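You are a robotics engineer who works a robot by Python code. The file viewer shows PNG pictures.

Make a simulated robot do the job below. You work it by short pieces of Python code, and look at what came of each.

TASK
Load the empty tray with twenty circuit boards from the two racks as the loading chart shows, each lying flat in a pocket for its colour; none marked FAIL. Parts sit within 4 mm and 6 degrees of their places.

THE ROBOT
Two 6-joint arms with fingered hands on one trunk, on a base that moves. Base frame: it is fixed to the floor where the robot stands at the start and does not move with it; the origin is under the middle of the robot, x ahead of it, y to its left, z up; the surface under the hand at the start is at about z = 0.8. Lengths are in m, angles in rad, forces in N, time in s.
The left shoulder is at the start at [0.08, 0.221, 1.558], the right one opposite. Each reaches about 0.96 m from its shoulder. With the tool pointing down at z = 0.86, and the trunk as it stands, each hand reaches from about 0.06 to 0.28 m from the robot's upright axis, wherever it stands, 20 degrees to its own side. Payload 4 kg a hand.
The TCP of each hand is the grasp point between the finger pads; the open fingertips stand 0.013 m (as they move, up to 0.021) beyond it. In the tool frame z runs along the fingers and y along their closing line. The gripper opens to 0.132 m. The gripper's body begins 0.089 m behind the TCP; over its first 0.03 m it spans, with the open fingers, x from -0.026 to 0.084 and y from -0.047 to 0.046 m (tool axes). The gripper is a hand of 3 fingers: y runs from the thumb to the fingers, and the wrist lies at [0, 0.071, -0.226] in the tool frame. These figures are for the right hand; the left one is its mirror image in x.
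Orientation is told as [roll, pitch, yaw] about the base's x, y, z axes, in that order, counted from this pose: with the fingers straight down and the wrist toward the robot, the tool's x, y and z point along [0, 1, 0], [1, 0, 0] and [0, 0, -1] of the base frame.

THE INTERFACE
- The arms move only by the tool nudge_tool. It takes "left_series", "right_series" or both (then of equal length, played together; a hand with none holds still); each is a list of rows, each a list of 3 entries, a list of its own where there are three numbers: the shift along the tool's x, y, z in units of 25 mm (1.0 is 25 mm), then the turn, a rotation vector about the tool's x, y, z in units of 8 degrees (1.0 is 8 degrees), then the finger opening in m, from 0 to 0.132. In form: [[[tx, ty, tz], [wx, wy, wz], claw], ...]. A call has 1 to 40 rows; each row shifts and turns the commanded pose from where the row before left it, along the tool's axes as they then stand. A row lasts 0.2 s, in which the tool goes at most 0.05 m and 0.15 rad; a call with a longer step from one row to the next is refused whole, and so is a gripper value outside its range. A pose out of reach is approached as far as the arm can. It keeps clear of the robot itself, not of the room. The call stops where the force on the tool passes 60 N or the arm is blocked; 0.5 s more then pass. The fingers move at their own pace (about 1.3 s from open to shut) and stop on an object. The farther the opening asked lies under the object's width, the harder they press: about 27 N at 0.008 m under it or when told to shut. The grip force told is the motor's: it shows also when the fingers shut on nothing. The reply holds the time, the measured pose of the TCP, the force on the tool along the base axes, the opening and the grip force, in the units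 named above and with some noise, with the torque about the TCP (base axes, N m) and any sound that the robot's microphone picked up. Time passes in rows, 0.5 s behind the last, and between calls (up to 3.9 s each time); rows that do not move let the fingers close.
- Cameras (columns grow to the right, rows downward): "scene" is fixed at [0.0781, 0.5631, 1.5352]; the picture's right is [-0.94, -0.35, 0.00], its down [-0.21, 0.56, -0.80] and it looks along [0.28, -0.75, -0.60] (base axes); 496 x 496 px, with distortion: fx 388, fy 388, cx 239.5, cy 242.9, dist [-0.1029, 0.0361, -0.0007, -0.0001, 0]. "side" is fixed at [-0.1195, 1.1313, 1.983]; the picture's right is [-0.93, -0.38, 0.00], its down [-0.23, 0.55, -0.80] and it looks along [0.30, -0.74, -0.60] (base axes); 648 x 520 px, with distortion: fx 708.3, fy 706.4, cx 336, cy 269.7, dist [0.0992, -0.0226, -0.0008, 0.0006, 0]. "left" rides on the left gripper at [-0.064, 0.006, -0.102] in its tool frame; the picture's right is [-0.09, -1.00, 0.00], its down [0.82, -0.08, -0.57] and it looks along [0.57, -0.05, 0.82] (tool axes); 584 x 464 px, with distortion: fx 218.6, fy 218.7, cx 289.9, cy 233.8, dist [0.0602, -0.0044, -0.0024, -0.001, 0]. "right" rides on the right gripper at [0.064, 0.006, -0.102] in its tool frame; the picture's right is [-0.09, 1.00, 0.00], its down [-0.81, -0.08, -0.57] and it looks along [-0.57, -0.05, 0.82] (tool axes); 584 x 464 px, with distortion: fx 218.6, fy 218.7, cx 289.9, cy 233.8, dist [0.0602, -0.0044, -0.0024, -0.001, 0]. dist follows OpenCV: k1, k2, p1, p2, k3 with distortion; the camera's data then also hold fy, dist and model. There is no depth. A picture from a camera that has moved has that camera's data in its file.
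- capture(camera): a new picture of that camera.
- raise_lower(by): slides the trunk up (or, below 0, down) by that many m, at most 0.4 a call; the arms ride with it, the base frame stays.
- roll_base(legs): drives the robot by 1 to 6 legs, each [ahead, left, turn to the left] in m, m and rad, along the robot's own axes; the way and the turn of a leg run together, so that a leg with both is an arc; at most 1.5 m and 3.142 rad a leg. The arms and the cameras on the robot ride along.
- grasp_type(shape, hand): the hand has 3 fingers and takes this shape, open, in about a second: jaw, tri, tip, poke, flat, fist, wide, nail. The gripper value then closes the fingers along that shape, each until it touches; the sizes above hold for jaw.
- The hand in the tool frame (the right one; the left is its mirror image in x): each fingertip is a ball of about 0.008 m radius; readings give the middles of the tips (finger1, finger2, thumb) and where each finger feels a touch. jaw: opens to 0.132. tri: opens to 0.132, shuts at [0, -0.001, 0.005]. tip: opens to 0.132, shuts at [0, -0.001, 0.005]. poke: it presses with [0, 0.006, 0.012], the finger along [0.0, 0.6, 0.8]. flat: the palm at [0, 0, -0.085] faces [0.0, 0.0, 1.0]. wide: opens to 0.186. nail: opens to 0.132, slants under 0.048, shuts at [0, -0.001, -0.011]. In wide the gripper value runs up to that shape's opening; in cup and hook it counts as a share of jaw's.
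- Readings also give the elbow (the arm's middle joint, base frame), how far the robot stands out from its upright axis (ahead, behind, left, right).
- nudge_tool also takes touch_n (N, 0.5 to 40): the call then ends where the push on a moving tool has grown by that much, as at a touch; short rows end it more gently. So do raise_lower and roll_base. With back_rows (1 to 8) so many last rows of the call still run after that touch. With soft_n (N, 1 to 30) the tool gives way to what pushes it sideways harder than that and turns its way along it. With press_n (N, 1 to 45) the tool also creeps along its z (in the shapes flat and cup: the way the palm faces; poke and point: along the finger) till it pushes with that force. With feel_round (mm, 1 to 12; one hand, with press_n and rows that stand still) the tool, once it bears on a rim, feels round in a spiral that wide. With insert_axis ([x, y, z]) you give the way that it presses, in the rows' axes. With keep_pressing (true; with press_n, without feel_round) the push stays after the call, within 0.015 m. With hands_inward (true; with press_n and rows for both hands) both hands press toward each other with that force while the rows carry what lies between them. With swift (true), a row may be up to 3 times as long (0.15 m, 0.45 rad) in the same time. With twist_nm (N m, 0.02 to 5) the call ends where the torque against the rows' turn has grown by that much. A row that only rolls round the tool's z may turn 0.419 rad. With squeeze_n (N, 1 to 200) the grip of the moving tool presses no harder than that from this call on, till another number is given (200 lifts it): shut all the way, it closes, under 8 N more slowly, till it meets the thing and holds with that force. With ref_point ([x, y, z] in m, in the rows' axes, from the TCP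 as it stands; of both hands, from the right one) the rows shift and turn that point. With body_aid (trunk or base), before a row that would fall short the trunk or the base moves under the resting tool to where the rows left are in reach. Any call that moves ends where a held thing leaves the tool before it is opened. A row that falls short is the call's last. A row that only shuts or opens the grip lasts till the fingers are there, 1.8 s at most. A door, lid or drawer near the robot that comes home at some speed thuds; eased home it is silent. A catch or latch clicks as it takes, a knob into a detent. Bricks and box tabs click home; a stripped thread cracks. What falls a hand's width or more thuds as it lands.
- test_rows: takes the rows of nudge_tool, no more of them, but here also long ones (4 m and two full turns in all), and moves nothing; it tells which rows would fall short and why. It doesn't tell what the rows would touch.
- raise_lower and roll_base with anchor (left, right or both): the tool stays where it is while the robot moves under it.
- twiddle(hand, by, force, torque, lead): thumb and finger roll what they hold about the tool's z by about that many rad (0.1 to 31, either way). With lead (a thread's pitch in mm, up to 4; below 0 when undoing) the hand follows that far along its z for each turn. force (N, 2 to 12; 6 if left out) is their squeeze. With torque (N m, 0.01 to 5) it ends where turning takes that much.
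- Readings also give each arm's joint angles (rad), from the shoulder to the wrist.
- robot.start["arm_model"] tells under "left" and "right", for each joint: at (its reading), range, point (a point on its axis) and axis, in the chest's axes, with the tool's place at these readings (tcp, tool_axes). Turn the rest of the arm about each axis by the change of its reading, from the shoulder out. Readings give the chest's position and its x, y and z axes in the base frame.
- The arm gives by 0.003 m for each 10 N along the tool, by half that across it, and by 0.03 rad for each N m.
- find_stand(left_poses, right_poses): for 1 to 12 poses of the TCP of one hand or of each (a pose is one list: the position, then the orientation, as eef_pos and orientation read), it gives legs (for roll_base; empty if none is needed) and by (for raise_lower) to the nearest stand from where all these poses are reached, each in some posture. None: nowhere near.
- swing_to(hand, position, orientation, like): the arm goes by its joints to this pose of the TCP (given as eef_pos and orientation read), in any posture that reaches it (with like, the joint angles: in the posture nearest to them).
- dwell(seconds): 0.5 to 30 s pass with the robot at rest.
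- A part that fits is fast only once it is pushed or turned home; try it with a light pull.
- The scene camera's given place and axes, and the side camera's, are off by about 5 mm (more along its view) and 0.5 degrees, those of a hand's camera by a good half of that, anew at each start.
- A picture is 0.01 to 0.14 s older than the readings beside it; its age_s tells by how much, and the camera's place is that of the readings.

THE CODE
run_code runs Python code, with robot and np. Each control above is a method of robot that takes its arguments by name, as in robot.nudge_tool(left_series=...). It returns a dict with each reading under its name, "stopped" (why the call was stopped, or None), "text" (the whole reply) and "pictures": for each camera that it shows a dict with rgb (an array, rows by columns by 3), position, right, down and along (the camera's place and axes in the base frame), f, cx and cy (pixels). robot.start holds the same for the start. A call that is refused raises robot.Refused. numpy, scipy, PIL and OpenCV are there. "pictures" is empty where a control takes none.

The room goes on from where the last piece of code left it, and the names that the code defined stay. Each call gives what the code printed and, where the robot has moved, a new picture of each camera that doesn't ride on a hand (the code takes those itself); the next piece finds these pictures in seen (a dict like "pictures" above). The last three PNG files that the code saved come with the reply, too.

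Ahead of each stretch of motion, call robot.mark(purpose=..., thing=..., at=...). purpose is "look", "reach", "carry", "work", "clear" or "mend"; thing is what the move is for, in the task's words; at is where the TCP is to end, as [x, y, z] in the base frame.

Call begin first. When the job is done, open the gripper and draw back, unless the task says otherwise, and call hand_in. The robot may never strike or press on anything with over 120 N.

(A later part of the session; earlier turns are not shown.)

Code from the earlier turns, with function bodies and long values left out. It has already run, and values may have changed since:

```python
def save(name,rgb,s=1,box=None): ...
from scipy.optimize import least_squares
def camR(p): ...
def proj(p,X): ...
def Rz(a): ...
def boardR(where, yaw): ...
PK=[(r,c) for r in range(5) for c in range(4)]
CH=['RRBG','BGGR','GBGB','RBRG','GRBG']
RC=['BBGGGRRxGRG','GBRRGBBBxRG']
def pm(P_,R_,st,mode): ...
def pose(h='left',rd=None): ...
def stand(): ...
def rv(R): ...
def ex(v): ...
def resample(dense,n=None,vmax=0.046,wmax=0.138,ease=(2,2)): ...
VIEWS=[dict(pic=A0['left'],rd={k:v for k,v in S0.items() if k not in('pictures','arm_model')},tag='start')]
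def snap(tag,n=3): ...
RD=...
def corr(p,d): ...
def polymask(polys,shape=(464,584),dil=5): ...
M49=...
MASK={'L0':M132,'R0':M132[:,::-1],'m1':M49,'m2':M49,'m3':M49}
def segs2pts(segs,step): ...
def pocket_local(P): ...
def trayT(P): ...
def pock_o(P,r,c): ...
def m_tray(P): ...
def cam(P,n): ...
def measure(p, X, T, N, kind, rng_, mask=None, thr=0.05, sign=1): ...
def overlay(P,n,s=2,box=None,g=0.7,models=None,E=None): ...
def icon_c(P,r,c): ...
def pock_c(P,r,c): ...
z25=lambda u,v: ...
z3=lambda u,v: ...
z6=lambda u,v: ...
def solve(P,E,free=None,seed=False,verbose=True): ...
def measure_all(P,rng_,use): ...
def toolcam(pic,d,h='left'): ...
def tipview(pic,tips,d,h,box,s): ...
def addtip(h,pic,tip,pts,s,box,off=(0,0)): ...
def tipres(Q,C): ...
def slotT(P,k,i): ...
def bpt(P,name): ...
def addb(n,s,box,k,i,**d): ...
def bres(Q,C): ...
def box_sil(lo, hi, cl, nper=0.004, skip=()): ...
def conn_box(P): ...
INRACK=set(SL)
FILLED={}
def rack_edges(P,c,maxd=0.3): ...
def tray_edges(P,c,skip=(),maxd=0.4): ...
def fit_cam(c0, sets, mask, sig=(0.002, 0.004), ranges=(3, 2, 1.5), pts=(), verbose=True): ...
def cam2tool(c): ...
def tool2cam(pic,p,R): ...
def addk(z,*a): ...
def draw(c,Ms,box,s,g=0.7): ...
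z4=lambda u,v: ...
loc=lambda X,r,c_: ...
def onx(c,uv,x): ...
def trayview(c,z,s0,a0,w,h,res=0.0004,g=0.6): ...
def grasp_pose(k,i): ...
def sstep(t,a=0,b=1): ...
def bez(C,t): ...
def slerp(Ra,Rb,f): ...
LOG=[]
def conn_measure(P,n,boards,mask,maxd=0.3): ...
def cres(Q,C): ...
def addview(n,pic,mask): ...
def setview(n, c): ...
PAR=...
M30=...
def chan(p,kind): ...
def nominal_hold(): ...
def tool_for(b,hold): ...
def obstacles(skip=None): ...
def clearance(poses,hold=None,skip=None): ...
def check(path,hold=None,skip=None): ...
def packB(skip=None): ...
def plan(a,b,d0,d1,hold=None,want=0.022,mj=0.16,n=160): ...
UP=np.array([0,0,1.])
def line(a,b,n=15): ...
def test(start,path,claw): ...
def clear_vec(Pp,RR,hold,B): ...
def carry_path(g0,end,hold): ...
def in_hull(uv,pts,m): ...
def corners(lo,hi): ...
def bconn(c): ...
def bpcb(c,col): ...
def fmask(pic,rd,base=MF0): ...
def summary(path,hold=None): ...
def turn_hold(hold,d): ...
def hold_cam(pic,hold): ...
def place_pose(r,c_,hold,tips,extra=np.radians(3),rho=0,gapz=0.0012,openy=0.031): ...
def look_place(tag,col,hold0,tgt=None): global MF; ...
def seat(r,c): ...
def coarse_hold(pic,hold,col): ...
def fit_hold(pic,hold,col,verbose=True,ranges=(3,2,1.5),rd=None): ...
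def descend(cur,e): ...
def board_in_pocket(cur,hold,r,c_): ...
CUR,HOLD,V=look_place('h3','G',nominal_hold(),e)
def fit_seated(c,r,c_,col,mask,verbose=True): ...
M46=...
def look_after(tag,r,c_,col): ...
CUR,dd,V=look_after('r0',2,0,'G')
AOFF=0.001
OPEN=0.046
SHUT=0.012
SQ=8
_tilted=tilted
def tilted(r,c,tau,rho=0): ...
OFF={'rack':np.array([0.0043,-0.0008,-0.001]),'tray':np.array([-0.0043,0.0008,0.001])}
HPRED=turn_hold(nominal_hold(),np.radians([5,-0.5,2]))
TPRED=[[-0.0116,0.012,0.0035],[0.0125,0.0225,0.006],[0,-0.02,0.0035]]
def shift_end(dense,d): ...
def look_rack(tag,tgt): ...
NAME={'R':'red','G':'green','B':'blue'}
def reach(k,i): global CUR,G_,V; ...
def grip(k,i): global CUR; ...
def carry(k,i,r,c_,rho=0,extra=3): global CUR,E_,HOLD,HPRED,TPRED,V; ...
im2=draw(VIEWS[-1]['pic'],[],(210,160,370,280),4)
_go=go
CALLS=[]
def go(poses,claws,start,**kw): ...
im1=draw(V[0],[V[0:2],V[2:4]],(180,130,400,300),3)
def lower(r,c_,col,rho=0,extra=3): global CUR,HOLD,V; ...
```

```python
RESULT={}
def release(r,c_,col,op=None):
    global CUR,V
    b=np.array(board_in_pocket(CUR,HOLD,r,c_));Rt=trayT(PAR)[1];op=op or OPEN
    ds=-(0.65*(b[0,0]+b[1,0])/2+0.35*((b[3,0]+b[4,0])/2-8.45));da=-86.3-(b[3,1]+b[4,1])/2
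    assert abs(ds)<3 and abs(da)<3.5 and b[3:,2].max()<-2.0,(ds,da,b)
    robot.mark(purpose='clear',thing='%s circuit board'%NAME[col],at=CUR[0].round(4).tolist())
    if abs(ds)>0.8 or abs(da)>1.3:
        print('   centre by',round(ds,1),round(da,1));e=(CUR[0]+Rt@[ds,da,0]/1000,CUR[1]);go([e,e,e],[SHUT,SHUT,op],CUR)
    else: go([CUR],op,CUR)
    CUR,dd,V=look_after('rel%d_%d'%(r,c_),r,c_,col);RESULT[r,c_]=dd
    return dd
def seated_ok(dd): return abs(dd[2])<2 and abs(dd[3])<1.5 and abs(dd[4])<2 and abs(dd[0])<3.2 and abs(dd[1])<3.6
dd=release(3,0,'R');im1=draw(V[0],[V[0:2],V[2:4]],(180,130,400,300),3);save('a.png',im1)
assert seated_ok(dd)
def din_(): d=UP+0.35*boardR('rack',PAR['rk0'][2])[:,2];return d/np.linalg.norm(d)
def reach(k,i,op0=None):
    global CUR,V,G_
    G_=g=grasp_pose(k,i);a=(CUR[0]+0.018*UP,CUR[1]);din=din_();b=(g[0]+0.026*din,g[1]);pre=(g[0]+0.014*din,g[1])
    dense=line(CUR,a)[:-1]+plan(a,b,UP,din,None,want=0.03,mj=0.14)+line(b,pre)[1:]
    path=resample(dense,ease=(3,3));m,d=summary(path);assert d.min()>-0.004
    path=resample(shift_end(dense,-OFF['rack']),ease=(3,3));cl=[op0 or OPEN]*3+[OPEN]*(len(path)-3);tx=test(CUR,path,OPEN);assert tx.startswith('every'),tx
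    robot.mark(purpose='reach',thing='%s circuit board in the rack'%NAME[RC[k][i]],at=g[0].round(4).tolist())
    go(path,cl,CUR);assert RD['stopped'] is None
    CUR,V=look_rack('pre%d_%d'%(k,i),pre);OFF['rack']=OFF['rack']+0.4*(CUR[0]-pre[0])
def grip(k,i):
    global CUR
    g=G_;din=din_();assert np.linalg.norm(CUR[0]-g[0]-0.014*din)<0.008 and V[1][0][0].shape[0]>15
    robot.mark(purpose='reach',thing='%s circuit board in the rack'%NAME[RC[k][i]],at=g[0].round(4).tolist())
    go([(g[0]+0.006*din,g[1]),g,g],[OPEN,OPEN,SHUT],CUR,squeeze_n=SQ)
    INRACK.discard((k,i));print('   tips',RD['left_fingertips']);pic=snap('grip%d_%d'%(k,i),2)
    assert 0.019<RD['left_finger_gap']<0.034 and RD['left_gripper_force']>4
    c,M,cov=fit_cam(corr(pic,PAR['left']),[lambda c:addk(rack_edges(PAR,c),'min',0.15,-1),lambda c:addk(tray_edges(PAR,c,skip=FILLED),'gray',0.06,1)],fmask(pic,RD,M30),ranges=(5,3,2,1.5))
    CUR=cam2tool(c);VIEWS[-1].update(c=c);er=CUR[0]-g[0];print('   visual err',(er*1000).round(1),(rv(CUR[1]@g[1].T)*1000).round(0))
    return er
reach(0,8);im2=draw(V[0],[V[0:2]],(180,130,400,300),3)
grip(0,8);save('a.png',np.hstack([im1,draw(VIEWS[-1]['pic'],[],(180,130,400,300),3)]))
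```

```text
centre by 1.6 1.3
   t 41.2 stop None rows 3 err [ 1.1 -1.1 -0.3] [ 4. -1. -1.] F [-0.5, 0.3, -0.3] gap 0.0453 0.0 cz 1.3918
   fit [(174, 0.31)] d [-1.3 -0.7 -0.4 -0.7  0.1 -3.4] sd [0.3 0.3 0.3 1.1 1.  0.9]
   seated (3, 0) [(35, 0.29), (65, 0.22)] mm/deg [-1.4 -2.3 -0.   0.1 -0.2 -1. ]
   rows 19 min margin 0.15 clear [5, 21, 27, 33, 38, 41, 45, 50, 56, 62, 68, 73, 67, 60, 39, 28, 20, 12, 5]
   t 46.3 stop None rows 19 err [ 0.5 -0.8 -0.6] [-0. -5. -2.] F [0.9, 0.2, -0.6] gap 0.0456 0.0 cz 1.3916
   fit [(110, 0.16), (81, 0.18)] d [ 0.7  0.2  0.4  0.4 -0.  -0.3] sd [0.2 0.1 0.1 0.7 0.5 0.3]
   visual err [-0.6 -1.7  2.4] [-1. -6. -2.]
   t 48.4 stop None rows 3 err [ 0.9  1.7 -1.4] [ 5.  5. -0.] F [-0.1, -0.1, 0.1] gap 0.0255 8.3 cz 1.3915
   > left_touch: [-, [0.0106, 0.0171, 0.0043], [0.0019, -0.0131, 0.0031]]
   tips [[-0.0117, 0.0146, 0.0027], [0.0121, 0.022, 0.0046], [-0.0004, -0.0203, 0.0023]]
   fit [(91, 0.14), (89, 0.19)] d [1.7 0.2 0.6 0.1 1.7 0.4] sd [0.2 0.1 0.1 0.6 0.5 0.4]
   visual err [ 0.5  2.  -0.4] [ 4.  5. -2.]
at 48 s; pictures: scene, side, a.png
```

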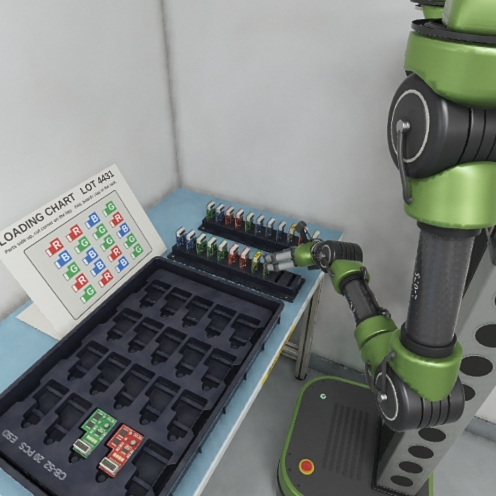

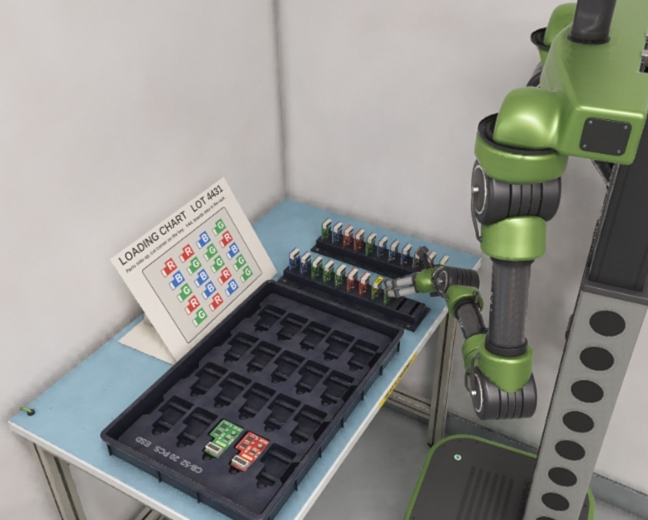

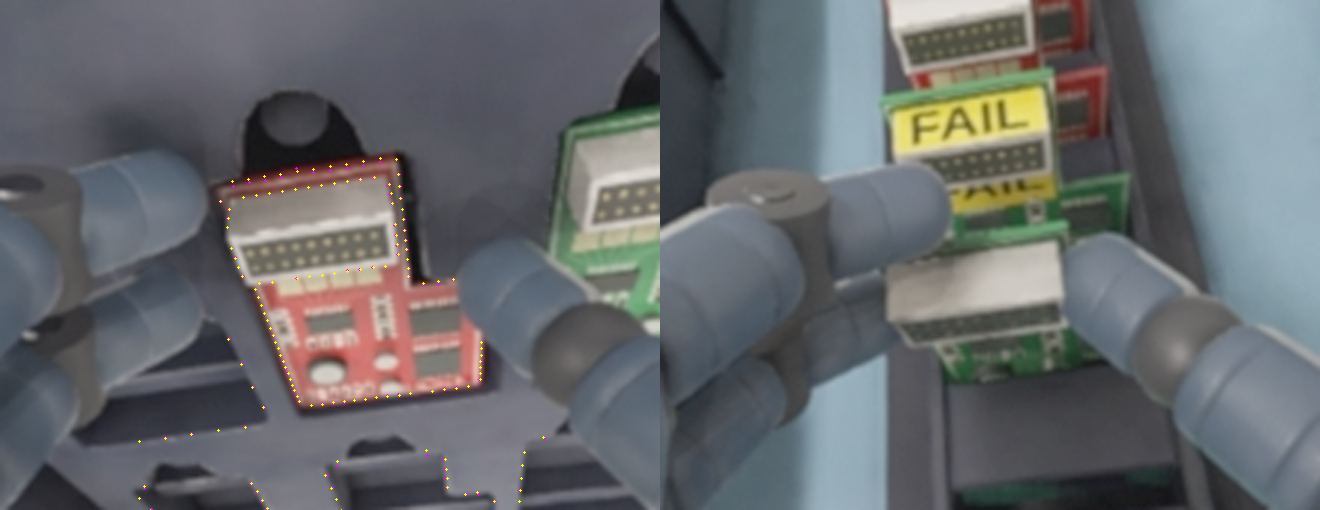

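```python
def resample(dense,n=None,vmax=0.046,wmax=0.138,ease=(2,2),tail=True):
    P_=np.array([d[0] for d in dense]);Rs=[d[1] for d in dense]
    ds=np.array([max(np.linalg.norm(P_[i+1]-P_[i])/vmax,np.linalg.norm(rv(Rs[i].T@Rs[i+1]))/wmax,1e-9) for i in range(len(dense)-1)]);s=np.r_[0,np.cumsum(ds)]
    def prof(n):
        k=np.arange(n);return np.minimum(1,np.minimum((k+1)/(ease[0]+1),np.interp(n-k,[1,2,3,4,5,6],[0.03,0.13,0.33,0.58,0.82,1]) if tail else (n-k)/(ease[1]+1)))
    n=1
    while prof(n).sum()<s[-1]: n+=1
    w=prof(n);t=np.cumsum(w)/w.sum()*s[-1];out=[]
    for x in t:
        i=min(np.searchsorted(s,x,'right')-1,len(ds)-1);f=np.clip((x-s[i])/ds[i],0,1)
        out.append((P_[i]*(1-f)+P_[i+1]*f,Rs[i]@ex(f*rv(Rs[i].T@Rs[i+1]))))
    return out
AOFF=0.0018;SOFF=0.0007
def tilted(r,c,tau,rho=0):
    o,R=_tilted(r,c,tau,rho);return o+trayT(PAR)[1]@[SOFF,AOFF,0],R
def release(r,c_,col,op=None):
    global CUR,V
    b=np.array(board_in_pocket(CUR,HOLD,r,c_));Rt=trayT(PAR)[1];op=op or OPEN
    ds=SOFF*1000-(0.65*(b[0,0]+b[1,0])/2+0.35*((b[3,0]+b[4,0])/2-8.45));da=-87.6+AOFF*1000-(b[3,1]+b[4,1])/2
    assert abs(ds)<3 and abs(da)<3.5 and b[3:,2].mean()<-2.0,(ds,da,b)
    robot.mark(purpose='clear',thing='%s circuit board'%NAME[col],at=CUR[0].round(4).tolist())
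    if abs(ds)>1.0 or da>1.8 or da<-1.0:
        print('   centre by',round(ds,1),round(da,1));e=(CUR[0]+Rt@[ds,da,0]/1000,CUR[1]);go([e,e,e],[SHUT,SHUT,op],CUR)
    else: go([CUR],op,CUR)
    CUR,dd,V=look_after('rel%d_%d'%(r,c_),r,c_,col);RESULT[r,c_]=dd
    return dd
def rimgap(e,ytip):
    yd=0.042+(ytip-0.033)*0.7;o,Rt=trayT(PAR);m=9
    for x in(-0.0123,0.0123):
        for f in np.linspace(0,1,8):
            for A_,B_,r0,r1 in [((x,ytip,0.005),(x,yd,-0.019),0.0085,0.0095),((x,yd,-0.019),(x,0.045,-0.052),0.0095,0.011)]:
                l=Rt.T@(e[0]+e[1]@(np.array(A_)*(1-f)+np.array(B_)*f)-o);m=min(m,np.hypot(max(l[0]+0.178,0),max(l[2]-0.027,0))-(r0+(r1-r0)*f))
    return round(m*1000,1)
for rho in(0,4,7):
    for c_ in range(4):
        e,tau=place_pose(4,c_,HPRED,TPRED,np.radians(3),np.radians(rho));print(rho,c_,round(np.degrees(tau),1),[rimgap(e,y) for y in(0.0225,0.027,0.032)],pm(e[0],e[1],stand(),0).round(2),pm(e[0]+0.03*UP,e[1],stand(),0).round(2))
for ext in(3,8,12): print(ext,np.array([pm(*place_pose(r,c_,HPRED,TPRED,np.radians(ext))[0],stand(),0) for r,c_ in PK]).reshape(5,4).round(2).tolist())
```

```text
0 0 13.0 [np.float64(8.0), np.float64(5.0), np.float64(1.5)] 0.25 0.19
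0 1 13.0 [np.float64(8.0), np.float64(5.0), np.float64(1.5)] 0.3 0.24
0 2 13.0 [np.float64(8.0), np.float64(5.0), np.float64(1.5)] 0.3 0.34
0 3 13.0 [np.float64(8.0), np.float64(5.0), np.float64(1.5)] 0.13 0.15
4 0 10.4 [np.float64(10.0), np.float64(6.9), np.float64(3.2)] 0.23 0.17
4 1 10.4 [np.float64(10.0), np.float64(6.9), np.float64(3.2)] 0.27 0.21
4 2 10.4 [np.float64(10.0), np.float64(6.9), np.float64(3.2)] 0.39 0.34
4 3 10.4 [np.float64(10.0), np.float64(6.9), np.float64(3.2)] 0.17 0.19
7 0 8.5 [np.float64(11.5), np.float64(8.4), np.float64(4.6)] 0.22 0.16
7 1 8.5 [np.float64(11.5), np.float64(8.4), np.float64(4.6)] 0.24 0.18
7 2 8.5 [np.float64(11.5), np.float64(8.4), np.float64(4.6)] 0.37 0.31
7 3 8.5 [np.float64(11.5), np.float64(8.4), np.float64(4.6)] 0.21 0.2
3 [[-0.59, 0.48, 0.47, 0.25], [0.3, 0.49, 0.41, 0.23], [0.48, 0.46, 0.48, 0.24], [0.36, 0.4, 0.51, 0.28], [0.25, 0.3, 0.3, 0.13]]
8 [[-0.33, 0.54, 0.46, 0.23], [0.39, 0.47, 0.41, 0.22], [0.5, 0.46, 0.48, 0.23], [0.38, 0.43, 0.52, 0.26], [0.27, 0.33, 0.27, 0.15]]
12 [[-0.04, 0.57, 0.46, 0.22], [0.45, 0.46, 0.41, 0.21], [0.52, 0.46, 0.48, 0.22], [0.4, 0.45, 0.51, 0.24], [0.3, 0.36, 0.24, 0.16]]
at 48 s; pictures: none, as the robot has not moved
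```

```python
def descend(cur,e):
    d=e[0]-cur[0];return [(cur[0]+d*[fx,fx,fz],slerp(cur[1],e[1],fx)) for fx,fz in [(0.8,0.25),(1,0.62),(1,0.9),(1,1)]]
IMS=[]
def put(k,i,r,c_,extra=3):
    col=RC[k][i];rho=np.radians(3) if r==4 else 0;print('PUT',(k,i),col,(r,c_))
    carry(k,i,r,c_,rho,extra);lower(r,c_,col,rho,extra);im=draw(V[0],[V[2:4]],(210,150,380,290),2.5)
    dd=release(r,c_,col,0.039 if r==4 else OPEN);IMS.append(np.vstack([im,draw(V[0],[V[2:4]],(210,150,380,290),2.5)]));save('a.png',np.hstack(IMS[-3:]))
    assert seated_ok(dd)
OFF['tray']=np.array([0.0,0.001,0.0]);OFF['rack']=np.array([0,-0.0005,-0.0012])
put(0,8,4,0)
```

```text
PUT (0, 8) G (4, 0)
   rows 25 min margin 0.13 clear [-16, -3, 15, 22, 26, 29, 32, 32, 33, 29, 34, 51, 54, 53, 52, 49, 46, 42, 38, 32, 26, 17, 7, 1, 0]
   t 54.5 stop None rows 25 err [-0.4 -0.5 -1.6] [-1. -4. -0.] F [0.5, -0.1, 0.0] gap 0.0245 7.4 cz 1.3907
   > left_touch: [-, [0.0096, 0.0162, 0.005], [0.0017, -0.0135, 0.0056]]
   tips [[-0.0117, 0.0146, 0.0027], [0.0118, 0.021, 0.0049], [-0.0003, -0.0218, 0.0041]]
   hold [(22, 0.31), (28, 0.14)] mm/deg from nominal [ 1.3  0.1 -0.3  5.6  0.2  1.9] sd [0.1 0.3 0.2 0.1 0.4 0.2]
   fit [(109, 0.22)] d [ 0.2 -1.3 -0.2 -3.9 -0.9 -2.1] sd [0.3 0.3 0.3 1.3 1.2 0.9]
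   visual err [-2.7 -0.8 -1.5] [-4. -1. -3.]
   to go [  2.2   1.  -19.5] [-0.2  0.4 -0.3] tau 11.5
   t 55.7 stop None rows 4 err [2.1 1.5 0.7] [ 1. -1.  6.] F [0.0, -0.4, -0.2] gap 0.0245 8.3 cz 1.3907
   > left_touch: [-, [0.0094, 0.0164, 0.0051], [0.001, -0.0143, 0.0037]]
   hold [(20, 0.31), (33, 0.17)] mm/deg from nominal [ 1.3  0.  -0.4  3.  -0.2  1.6] sd [0.1 0.3 0.2 0.1 0.4 0.2]
   fit [(112, 0.3)] d [-1.2 -0.3  0.4 -0.8  0.2 -1.1] sd [0.3 0.3 0.4 1.3 1.2 0.9]
   visual err [-0.2  0.7  0.9] [-1.  2.  5.]
   corners [[-17.2, -3.6, 14.7], [17.9, -3.2, 13.0], [34.8, -40.3, 4.3], [34.7, -85.3, -5.1], [-17.3, -85.8, -2.6]]
   t 56.9 stop None rows 1 err [ 2.4  0.8 -0.2] [ 2. -2.  1.] F [0.4, -0.9, -0.2] gap 0.0387 0.1 cz 1.3907
   fit [(107, 0.34)] d [-1.5 -0.5  0.3 -0.6  0.9 -1.3] sd [0.5 0.5 0.5 1.4 1.6 1.1]
   seated (4, 0) [(28, 0.2), (53, 0.16)] mm/deg [-0.3  0.6 -0.2 -0.1  0.1 -1. ]
at 57 s; pictures: scene, side, a.png
```

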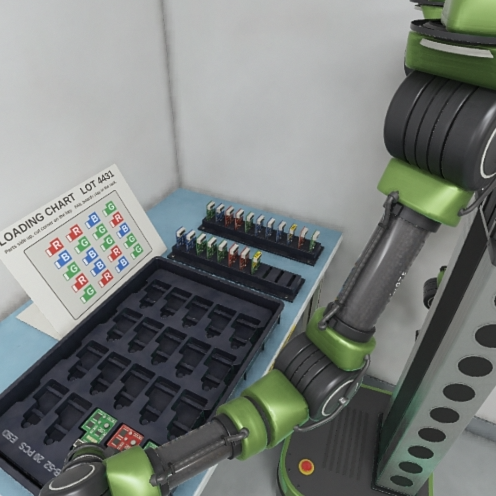

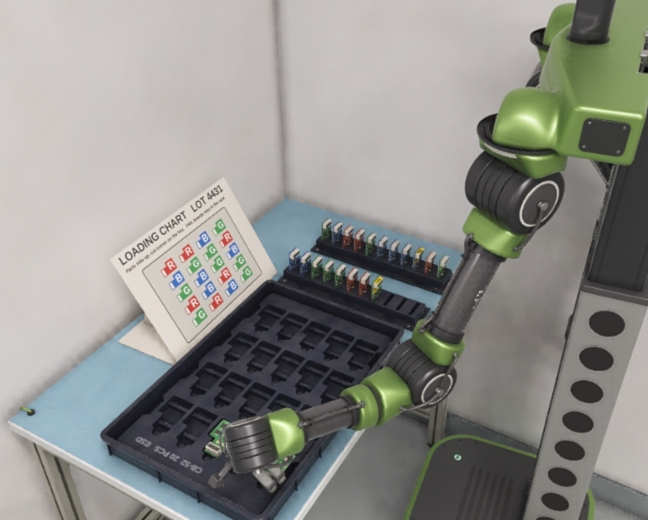

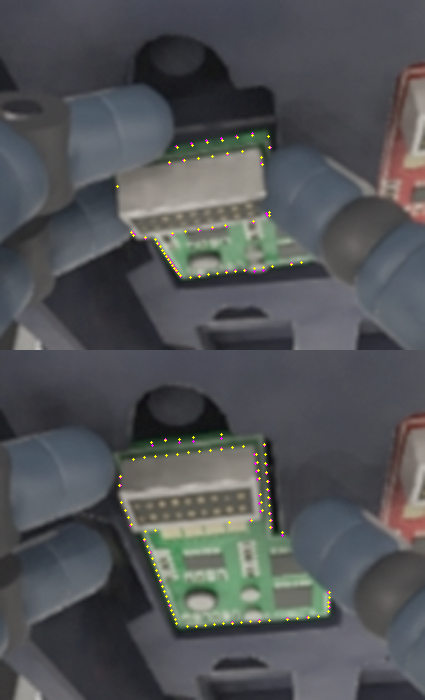

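```python
def failgap(k,i,ytip=0.032):
    g=grasp_pose(k,i);o,R=slotT(PAR,k,7+k);yd=0.042+(ytip-0.033)*0.7;S=[]
    for x,sg in((-0.0123,1),(0.0123,1),(0,-1)):
        ch=[((x,sg*ytip,0.005),0.0085),((x,sg*yd,-0.019),0.0095),((x,sg*0.045,-0.052),0.0115),((x,sg*0.033,-0.095),0.013)]
        for (A_,r0),(B_,r1) in zip(ch[:-1],ch[1:]):
            for f in np.linspace(0,1,10): S.append((np.array(A_)*(1-f)+np.array(B_)*f,r0+(r1-r0)*f))
    nf=len(S)
    for x in np.linspace(-0.028,0.028,5):
        for y in np.linspace(-0.047,0.047,13):
            for z in np.linspace(-0.085,-0.138,10): S.append((np.array([x,y,z]),0))
    l=(g[0]+np.array([s[0] for s in S])@g[1].T-o)@R;d=np.linalg.norm(np.maximum(np.maximum([-.0176,-.04,-.004]-l,l-[.0176,0,.011]),0),axis=1)-[s[1] for s in S]
    return round(d[:nf].min()*1000,1),round(d[nf:].min()*1000,1)
print([(i,failgap(0,i),failgap(0,i,0.02)) for i in(6,5,4,3)])
```

```text
[(6, (np.float64(14.5), np.float64(48.7)), (np.float64(6.3), np.float64(48.7))), (5, (np.float64(19.7), np.float64(16.8)), (np.float64(19.7), np.float64(16.8))), (4, (np.float64(27.0), np.float64(10.9)), (np.float64(27.0), np.float64(10.9))), (3, (np.float64(47.1), np.float64(27.2)), (np.float64(47.1), np.float64(27.2)))]
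at 57 s; pictures: none, as the robot has not moved
```

```python
import io,contextlib
def cycle(k,i,r,c_,extra=3):
    buf=io.StringIO()
    try:
        with contextlib.redirect_stdout(buf):
            reach(k,i,op0=0.039 if RD['left_finger_gap']<0.042 else None);grip(k,i);put(k,i,r,c_,extra)
    except BaseException:
        print(buf.getvalue());raise
    FULL.append(buf.getvalue())
    for l in buf.getvalue().split('\n'):
        if l.strip().startswith(('PUT','visual','hold','corners','seated','centre')) or ('>' in l and 'left_touch' not in l) or ('stop' in l and 'stop None' not in l): print(l.split(' sd ')[0])
    print('   forces',[np.round(np.linalg.norm(x[1]['left_contact_force']),1).item() for x in LOG[-5:]],'t',RD['time'],'cz',RD['chest position'][2])
FULL=[]
cycle(0,6,0,1);cycle(0,5,4,1)
```

```text
visual err [ 0.1 -1.1  1.1] [ 1. -3. -0.]
   visual err [-0.3  0.1  0.2] [ 1. -3. -0.]
PUT (0, 6) R (0, 1)
   hold [(23, 0.29), (31, 0.19)] mm/deg from nominal [ 0.7  0.  -0.3  4.9 -0.1  1.4]
   visual err [ 2.5  0.3 -0.1] [-2.  5. -1.]
   hold [(22, 0.39), (34, 0.18)] mm/deg from nominal [ 0.6  0.1 -0.3  1.4 -0.5  1.3]
   visual err [-0.2 -0.  -0.1] [ 1.  1. -2.]
   corners [[-17.2, -4.2, 13.3], [18.0, -4.4, 13.4], [34.7, -41.6, 5.1], [34.4, -86.4, -5.1], [-17.7, -86.1, -5.2]]
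   seated (0, 1) [(34, 0.15), (60, 0.16)] mm/deg [-0.4  0.3 -0.2  0.  -0.1 -1.7]
   forces [0.4, 0.4, 0.3, 1.4, 0.9] t 72.6 cz 1.3913
   visual err [ 2.7  0.7 -0.5] [ 5. -4.  4.]
   visual err [-0.5 -0.9  0.3] [-3. -0. -2.]
PUT (0, 5) R (4, 1)
   hold [(22, 0.35), (31, 0.2)] mm/deg from nominal [ 1.  -0.1 -0.4  5.3  0.7 -0.3]
   visual err [-2.7 -0.9  0.4] [-4. -3.  2.]
   hold [(24, 0.29), (35, 0.16)] mm/deg from nominal [ 1.   0.  -0.2  2.6  0.5 -0.4]
   visual err [1.2 0.2 0.3] [ 0.  5. -3.]
   corners [[-15.8, -3.7, 14.7], [19.4, -3.5, 12.8], [36.0, -40.6, 4.0], [35.6, -85.6, -5.6], [-16.4, -85.8, -2.8]]
   seated (4, 1) [(36, 0.2), (54, 0.33)] mm/deg [ 1.3 -0.5 -0.7 -0.3  0.1 -0.9]
   forces [0.9, 0.8, 0.5, 0.5, 0.7] t 88.2 cz 1.3909
at 88 s; pictures: scene, side, a.png
```

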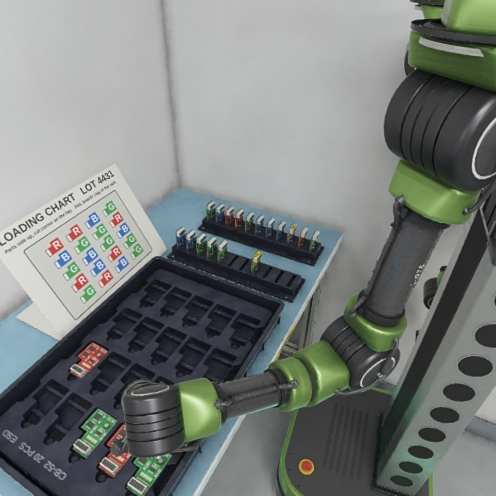

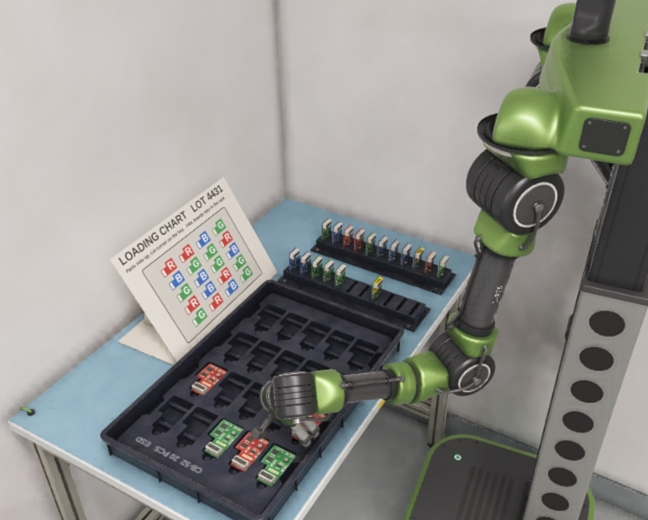

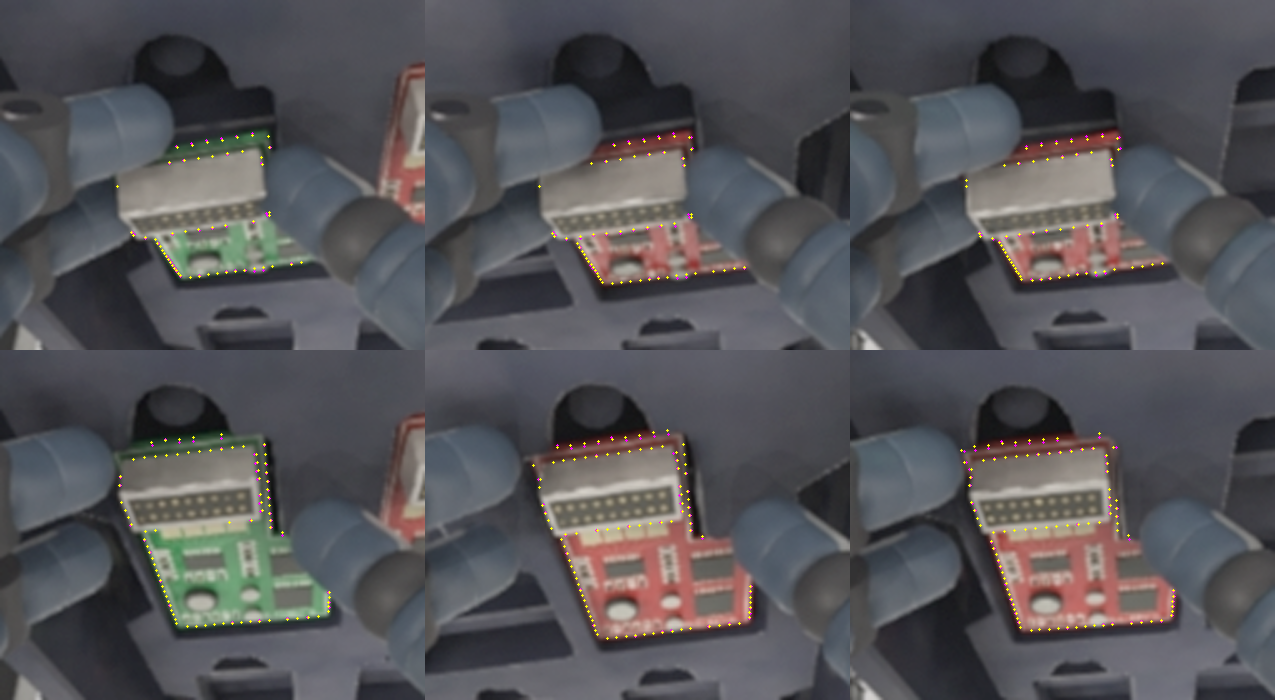

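```python
SOFF=0.0005
def tilted(r,c,tau,rho=0):
    o,R=_tilted(r,c,tau,rho);Rt=trayT(PAR)[1];pv=o+R@[0,-0.03,0];Y=Rz(np.radians(0.7))
    return pv+Y@(o-pv)+Rt@[SOFF-0.0001,AOFF,0],Y@R
OFF['tray']=np.zeros(3)
cycle(0,4,1,1);OFF['tray']*=0.3;cycle(0,3,2,2);OFF['tray']*=0.3;cycle(0,2,1,2);OFF['tray']*=0.3
```

```text
visual err [0.9 1.  0.3] [-0. -2. -1.]
   visual err [-0.1  0.5 -0.4] [ 1. -2. -0.]
PUT (0, 4) G (1, 1)
   hold [(21, 0.4), (31, 0.12)] mm/deg from nominal [ 0.7  0.1 -0.5  4.7 -0.2  1.4]
   visual err [-1.8  1.2  0.4] [0. 3. 5.]
   hold [(23, 0.34), (35, 0.18)] mm/deg from nominal [ 0.9  0.1 -0.4  3.  -0.1  1.2]
   visual err [-0.9 -2.4  1.2] [-1. -2. -1.]
   corners [[-18.1, -6.8, 14.9], [17.1, -6.5, 14.8], [34.3, -43.2, 5.4], [34.7, -87.8, -5.9], [-17.4, -88.3, -5.9]]
   centre by 0.8 2.2
   seated (1, 1) [(35, 0.2), (61, 0.25)] mm/deg [-0.4 -1.  -0.8 -0.2 -0.1 -0.8]
   forces [0.6, 1.0, 0.9, 1.2, 0.8] t 103.6 cz 1.3916
   visual err [ 0.2  0.9 -1.5] [ 9.  2. -3.]
   visual err [-0.6  0.2  0. ] [ 1. -2. -3.]
PUT (0, 3) G (2, 2)
   hold [(26, 0.35), (30, 0.25)] mm/deg from nominal [-0.6  0.2 -0.8  4.8 -0.7  2.3]
   visual err [-2.1 -0.5 -2.8] [-10.   5.   5.]
   hold [(25, 0.54), (33, 0.19)] mm/deg from nominal [-0.6  0.3 -0.7  1.3 -0.9  2.2]
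   visual err [-0.6 -0.4 -0. ] [ 3. -4.  2.]
   corners [[-18.1, -4.8, 12.7], [17.1, -4.4, 12.9], [34.5, -41.3, 4.9], [35.0, -86.2, -5.0], [-17.1, -86.8, -5.4]]
   seated (2, 2) [(36, 0.13), (65, 0.23)] mm/deg [-0.5 -1.4 -0.5 -0.1 -0.1 -1. ]
   forces [0.9, 0.9, 1.3, 1.5, 0.6] t 117.8 cz 1.3924
   visual err [-0.9 -0.8  2.9] [ 2.  2. -4.]
   visual err [-0.2  0.8  0.4] [ 2.  1. -3.]
PUT (0, 2) G (1, 2)
   hold [(24, 0.41), (30, 0.29)] mm/deg from nominal [ 0.8 -0.2 -0.3  5.   0.2  1.6]
   visual err [-3.  -0.8 -1.6] [-6. -4.  3.]
   hold [(31, 0.28), (33, 0.17)] mm/deg from nominal [ 0.5 -0.3 -0.3  1.7 -0.1  1.8]
   visual err [-0.1  0.3  0.1] [ 3.  5. -0.]
   corners [[-18.1, -4.4, 13.6], [17.1, -3.9, 13.6], [34.5, -40.7, 5.0], [35.2, -85.5, -5.5], [-16.9, -86.2, -5.4]]
   seated (1, 2) [(35, 0.19), (65, 0.23)] mm/deg [-0.7 -2.1 -0.6 -0.1 -0.4 -1. ]
   forces [0.7, 1.3, 0.6, 0.6, 0.9] t 132.0 cz 1.3913
at 132 s; pictures: scene, side, a.png
```

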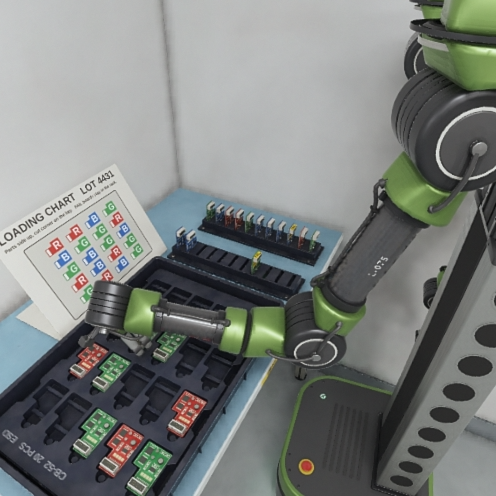

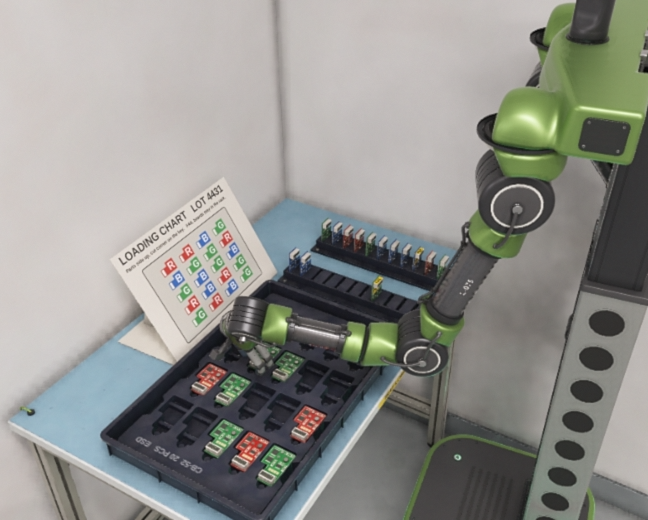

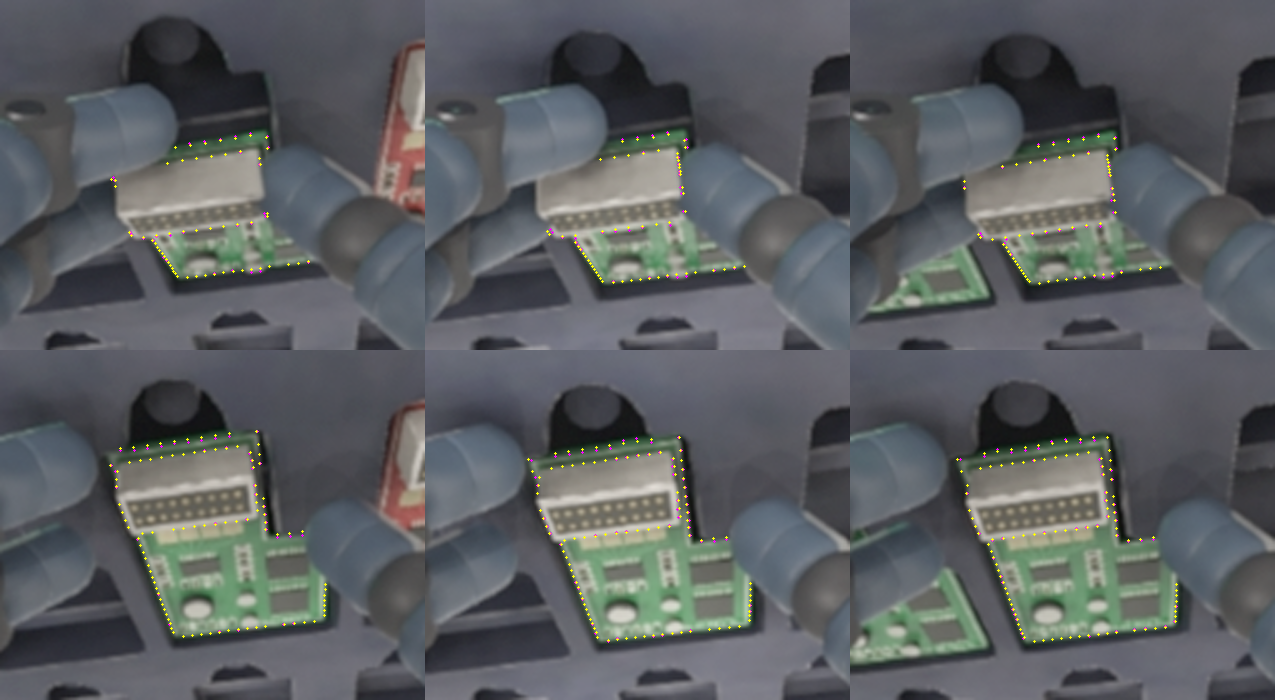

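```python
cycle(0,1,1,0);OFF['tray']*=0.3
```

```text
visual err [0.7 0.2 2.4] [ 3. -4.  2.]
   visual err [ 0.3  1.2 -1.3] [-1.  3.  2.]
PUT (0, 1) B (1, 0)
   hold [(26, 0.34), (33, 0.14)] mm/deg from nominal [ 0.3  0.5 -0.5  3.1 -0.8  1.9]
   visual err [ 0.2 -1.  -0.9] [-3. -0. -4.]
   hold [(23, 0.35), (33, 0.04)] mm/deg from nominal [ 0.5  0.2 -0.8  0.1 -0.4  1.5]
   visual err [-0.3 -0.   0. ] [ 1. -2. -2.]
   corners [[-17.8, -4.4, 12.3], [17.4, -4.2, 12.0], [34.4, -41.2, 3.7], [34.6, -86.2, -6.1], [-17.5, -86.4, -5.7]]
   seated (1, 0) [(32, 0.22), (61, 0.24)] mm/deg [-0.2 -0.4 -0.9 -0.2 -0.  -1.2]
   forces [0.8, 0.2, 2.3, 0.4, 0.5] t 147.0 cz 1.392
at 147 s; pictures: scene, side, a.png
```

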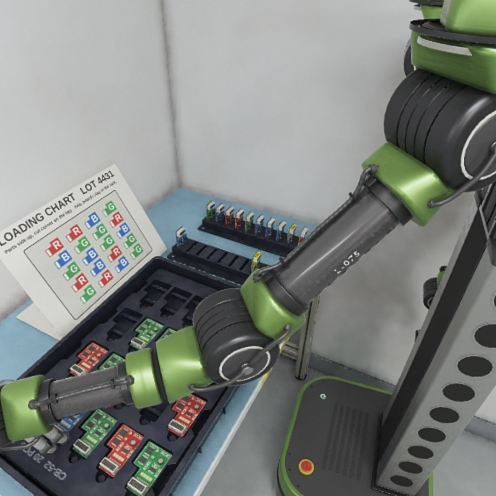

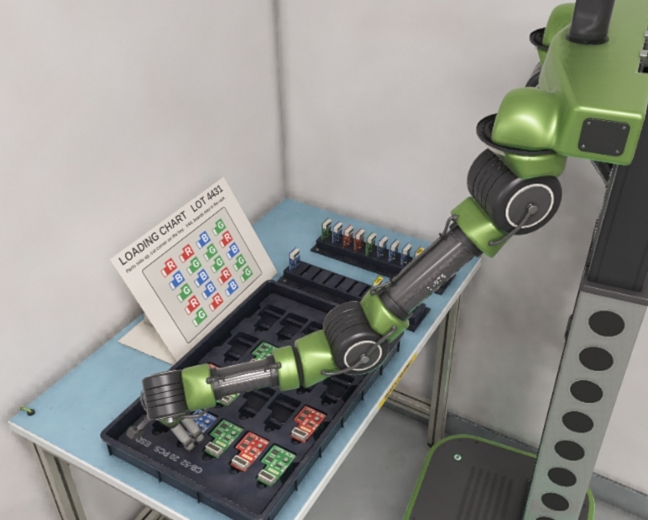

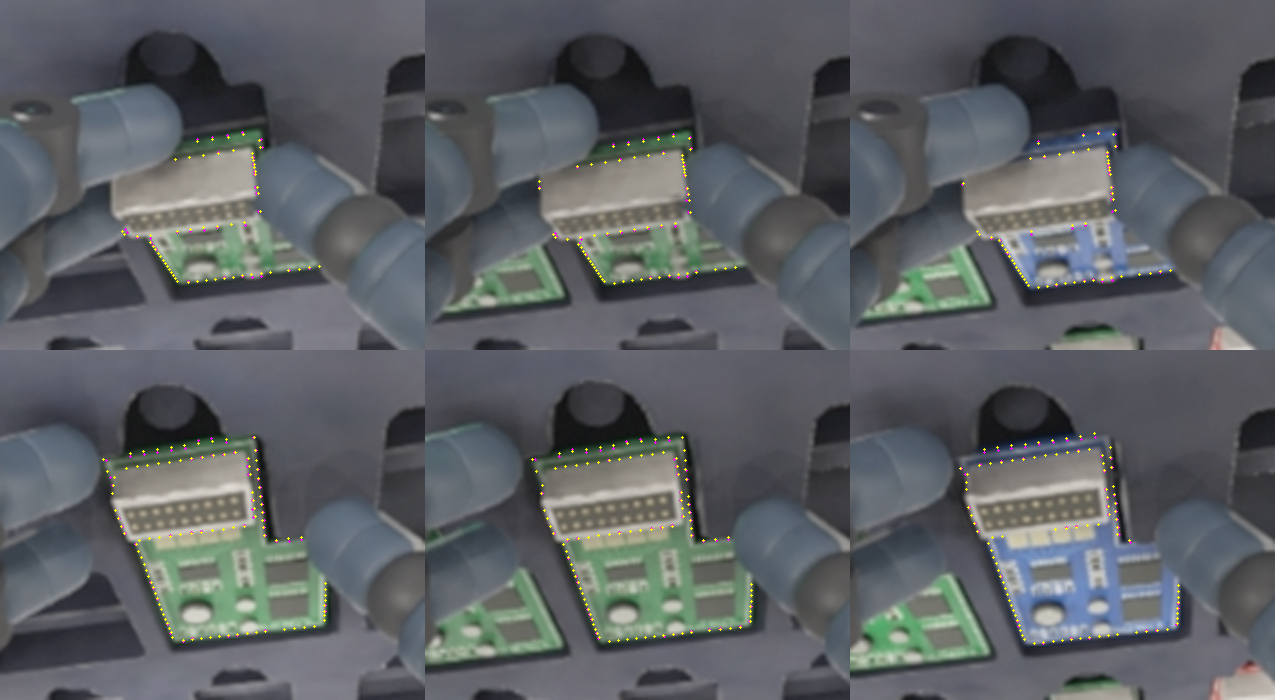

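```python
TV=[v for v in VIEWS if 'c' in v and v['tag'][:3] in('hov','low','rel','h2','h3','r0')]
def notch_local(a0,r0):
    an=np.radians(np.linspace(15,165,9));return np.c_[r0*np.cos(an),a0+r0*np.sin(an),0*an],np.c_[-np.sin(an),np.cos(an),0*an]
def notch_edges(P,c,prm=None,maxd=0.25):
    l,t=notch_local(*(NOTCH if prm is None else prm));Rt=trayT(P)[1];X=np.concatenate([pock_o(P,*rc)+l@Rt.T for rc in PK]);T=np.tile(t@Rt.T,(20,1));k=np.linalg.norm(X-c['position'],axis=1)<maxd
    return X[k],T[k],np.tile(UP,(k.sum(),1))
def border_edges(P,c,prm=None,maxd=0.35):
    ae,s0,s1=BORD if prm is None else prm;o,Rt=trayT(P)
    l,t,I=segs2pts([((s0+0.012,ae),(s1-0.012,ae)),((s1,ae+0.012),(s1,ae+0.045)),((s0,ae+0.045),(s0,ae+0.012))],[40,5,5])
    X=o+np.c_[l,0*l[:,0]]@Rt.T;k=np.linalg.norm(X-c['position'],axis=1)<maxd
    return X[k],(np.c_[t,0*t[:,0]]@Rt.T)[k],np.tile(UP,(k.sum(),1))
def fitprm(fn,prm,views,sign,rgs):
    prm=np.array(prm)
    for rg in rgs:
        M=[]
        for c,mask in views:
            X,T,N=fn(PAR,c,prm,9);idx,uv,nn=measure(c,X,T,N,'gray',rg,mask,0.08,sign);k=np.linalg.norm(X[idx]-c['position'],axis=1)<0.3+0.15*(sign<0);M.append((c,idx[k],uv[k],nn[k]))
        f=lambda x:np.concatenate([((proj(c,fn(PAR,c,x,9)[0][idx])-uv)*nn).sum(1) for c,idx,uv,nn in M if len(idx)])
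        prm=least_squares(f,prm,loss='cauchy',f_scale=rg/3,x_scale=0.001).x
    print(prm*1000,len(f(prm)),1.48*np.median(np.abs(f(prm))));return prm
NOTCH=fitprm(notch_edges,[0.004,0.0105],[(v['c'],v['mask']) for v in TV],1,(5,3,2,1.5))
BORD=fitprm(border_edges,[-0.307,-0.167,0.183],[(cam(PAR,n),MASK[n]) for n in('L0','m1','m3','g0')]+[(v['c'],v['mask']) for v in VIEWS if v['tag'][:3]=='pre' and 'c' in v],-1,(5,3,2,1.5))
def seated_pose(r,c_):
    o,R=seat(r,c_);dd=RESULT.get((r,c_));d=np.r_[dd[:3]/1000,np.radians(dd[3:])];R2=R@ex(d[3:]);cb=np.array([0.008,-0.042,0]);return o+R@(cb+d[:3])-R2@cb,R2
def placed_edges(P,c,maxd=0.25):
    out=[]
    for rc in RESULT:
        o,R=seated_pose(*rc);cl=R.T@(c['position']-o)
        if np.linalg.norm(cl)>maxd: continue
        x,t,m=box_sil(*conn_box(P),cl);out.append((o+x@R.T,t@R.T,np.cross(m,t)@R.T))
    return [np.concatenate(z) for z in zip(*out)] if out else None
def filled_edges(P,c,filled,maxd=0.25):
    X,T,N=m_tray(P);n=len(X)//20;l=pocket_local(P)[0];far=np.einsum('ij,ij->i',np.cross(T,N),X-c['position'])>0.01
    keep=np.repeat([rc in filled for rc in PK],n)&far&(np.linalg.norm(X-c['position'],axis=1)<maxd)&np.tile(l[:,1]<-0.045,20)
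    return X[keep],T[keep],N[keep]
def tray_sets(filled=None,own=None):
    filled=list(FILLED) if filled is None else filled
    return [lambda c:addk(tray_edges(PAR,c,skip=filled),'gray',0.06,1),lambda c:addk(notch_edges(PAR,c),'gray',0.08,1),lambda c:addk(filled_edges(PAR,c,filled),'gray',0.1,1),lambda c:addk(border_edges(PAR,c),'gray',0.08,-1)]
for v in TV[-12:]:
    fl=v['filled'];rc=(int(v['tag'][3]),int(v['tag'][5]))
    c,M,cov=fit_cam(corr(v['pic'],PAR['left']),tray_sets(fl),v['mask'],ranges=(5,3,2,1.5),verbose=False);d1=cam2tool(c)[0]-cam2tool(v['c'])[0]
    S=tray_sets(fl);S[0]=lambda c:addk(tray_edges(PAR,c,skip=[x for x in PK if x!=rc or x in fl]),'gray',0.06,1)
    c2,M2,cov=fit_cam(corr(v['pic'],PAR['left']),S,v['mask'],ranges=(5,3,2,1.5),verbose=False);d2=cam2tool(c2)[0]-cam2tool(v['c'])[0]
    print(v['tag'],(d1*1000).round(1),[len(m[0]) for m in M],'few',(d2*1000).round(1),[len(m[0]) for m in M2])
save('a.png',draw(c,[(c,M)],(0,0,584,464),2))
```

```text
[5.701 9.923] 1208 0.6738722631432955
[-311.05  -165.866  187.175] 137 0.35818610510870236
hov1_1 [-0.3 -0.2 -0.4] [161, 40, 21] few [-0.3 -0.3 -0.5] [3, 40, 21]
low1_1 [-0.2 -0.4 -0.7] [182, 50, 15] few [-0.2 -0.5 -0.7] [2, 51, 15]
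rel1_1 [-0.2 -0.  -0.1] [182, 45, 26] few [-0.3 -0.1 -0.1] [48, 26]
hov2_2 [-0.5 -0.1 -0.1] [167, 52, 13, 12] few [-0.4 -0.1 -0.2] [5, 53, 13, 12]
low2_2 [-0.3 -0.  -0.1] [156, 62, 10, 19] few [-0.4 -0.1 -0.1] [4, 62, 10, 19]
rel2_2 [-0.1 -0.  -0.1] [152, 54, 22, 19] few [-0.2 -0.1 -0.1] [55, 22, 19]
hov1_2 [ 0.1 -0.2 -0.2] [131, 43, 19, 13] few [ 0.1 -0.3 -0.3] [7, 42, 19, 13]
low1_2 [ 0.2 -0.2 -0.2] [128, 51, 22, 19] few [ 0.2 -0.2 -0.2] [7, 50, 22, 19]
rel1_2 [ 0.2 -0.2 -0.1] [122, 46, 32, 19] few [ 0.2 -0.2 -0.2] [46, 32, 19]
hov1_0 [ 0.1 -0.1 -0. ] [91, 35, 2] few [ 0.2 -0.4 -0.2] [6, 36, 2]
low1_0 [ 0.2  0.1 -0.1] [91, 42, 5] few [ 0.2  0.2 -0. ] [8, 42, 5]
rel1_0 [0.1 0.1 0.1] [87, 42, 18] few [0.1 0.2 0.2] [43, 18]
at 147 s; pictures: a.png
```

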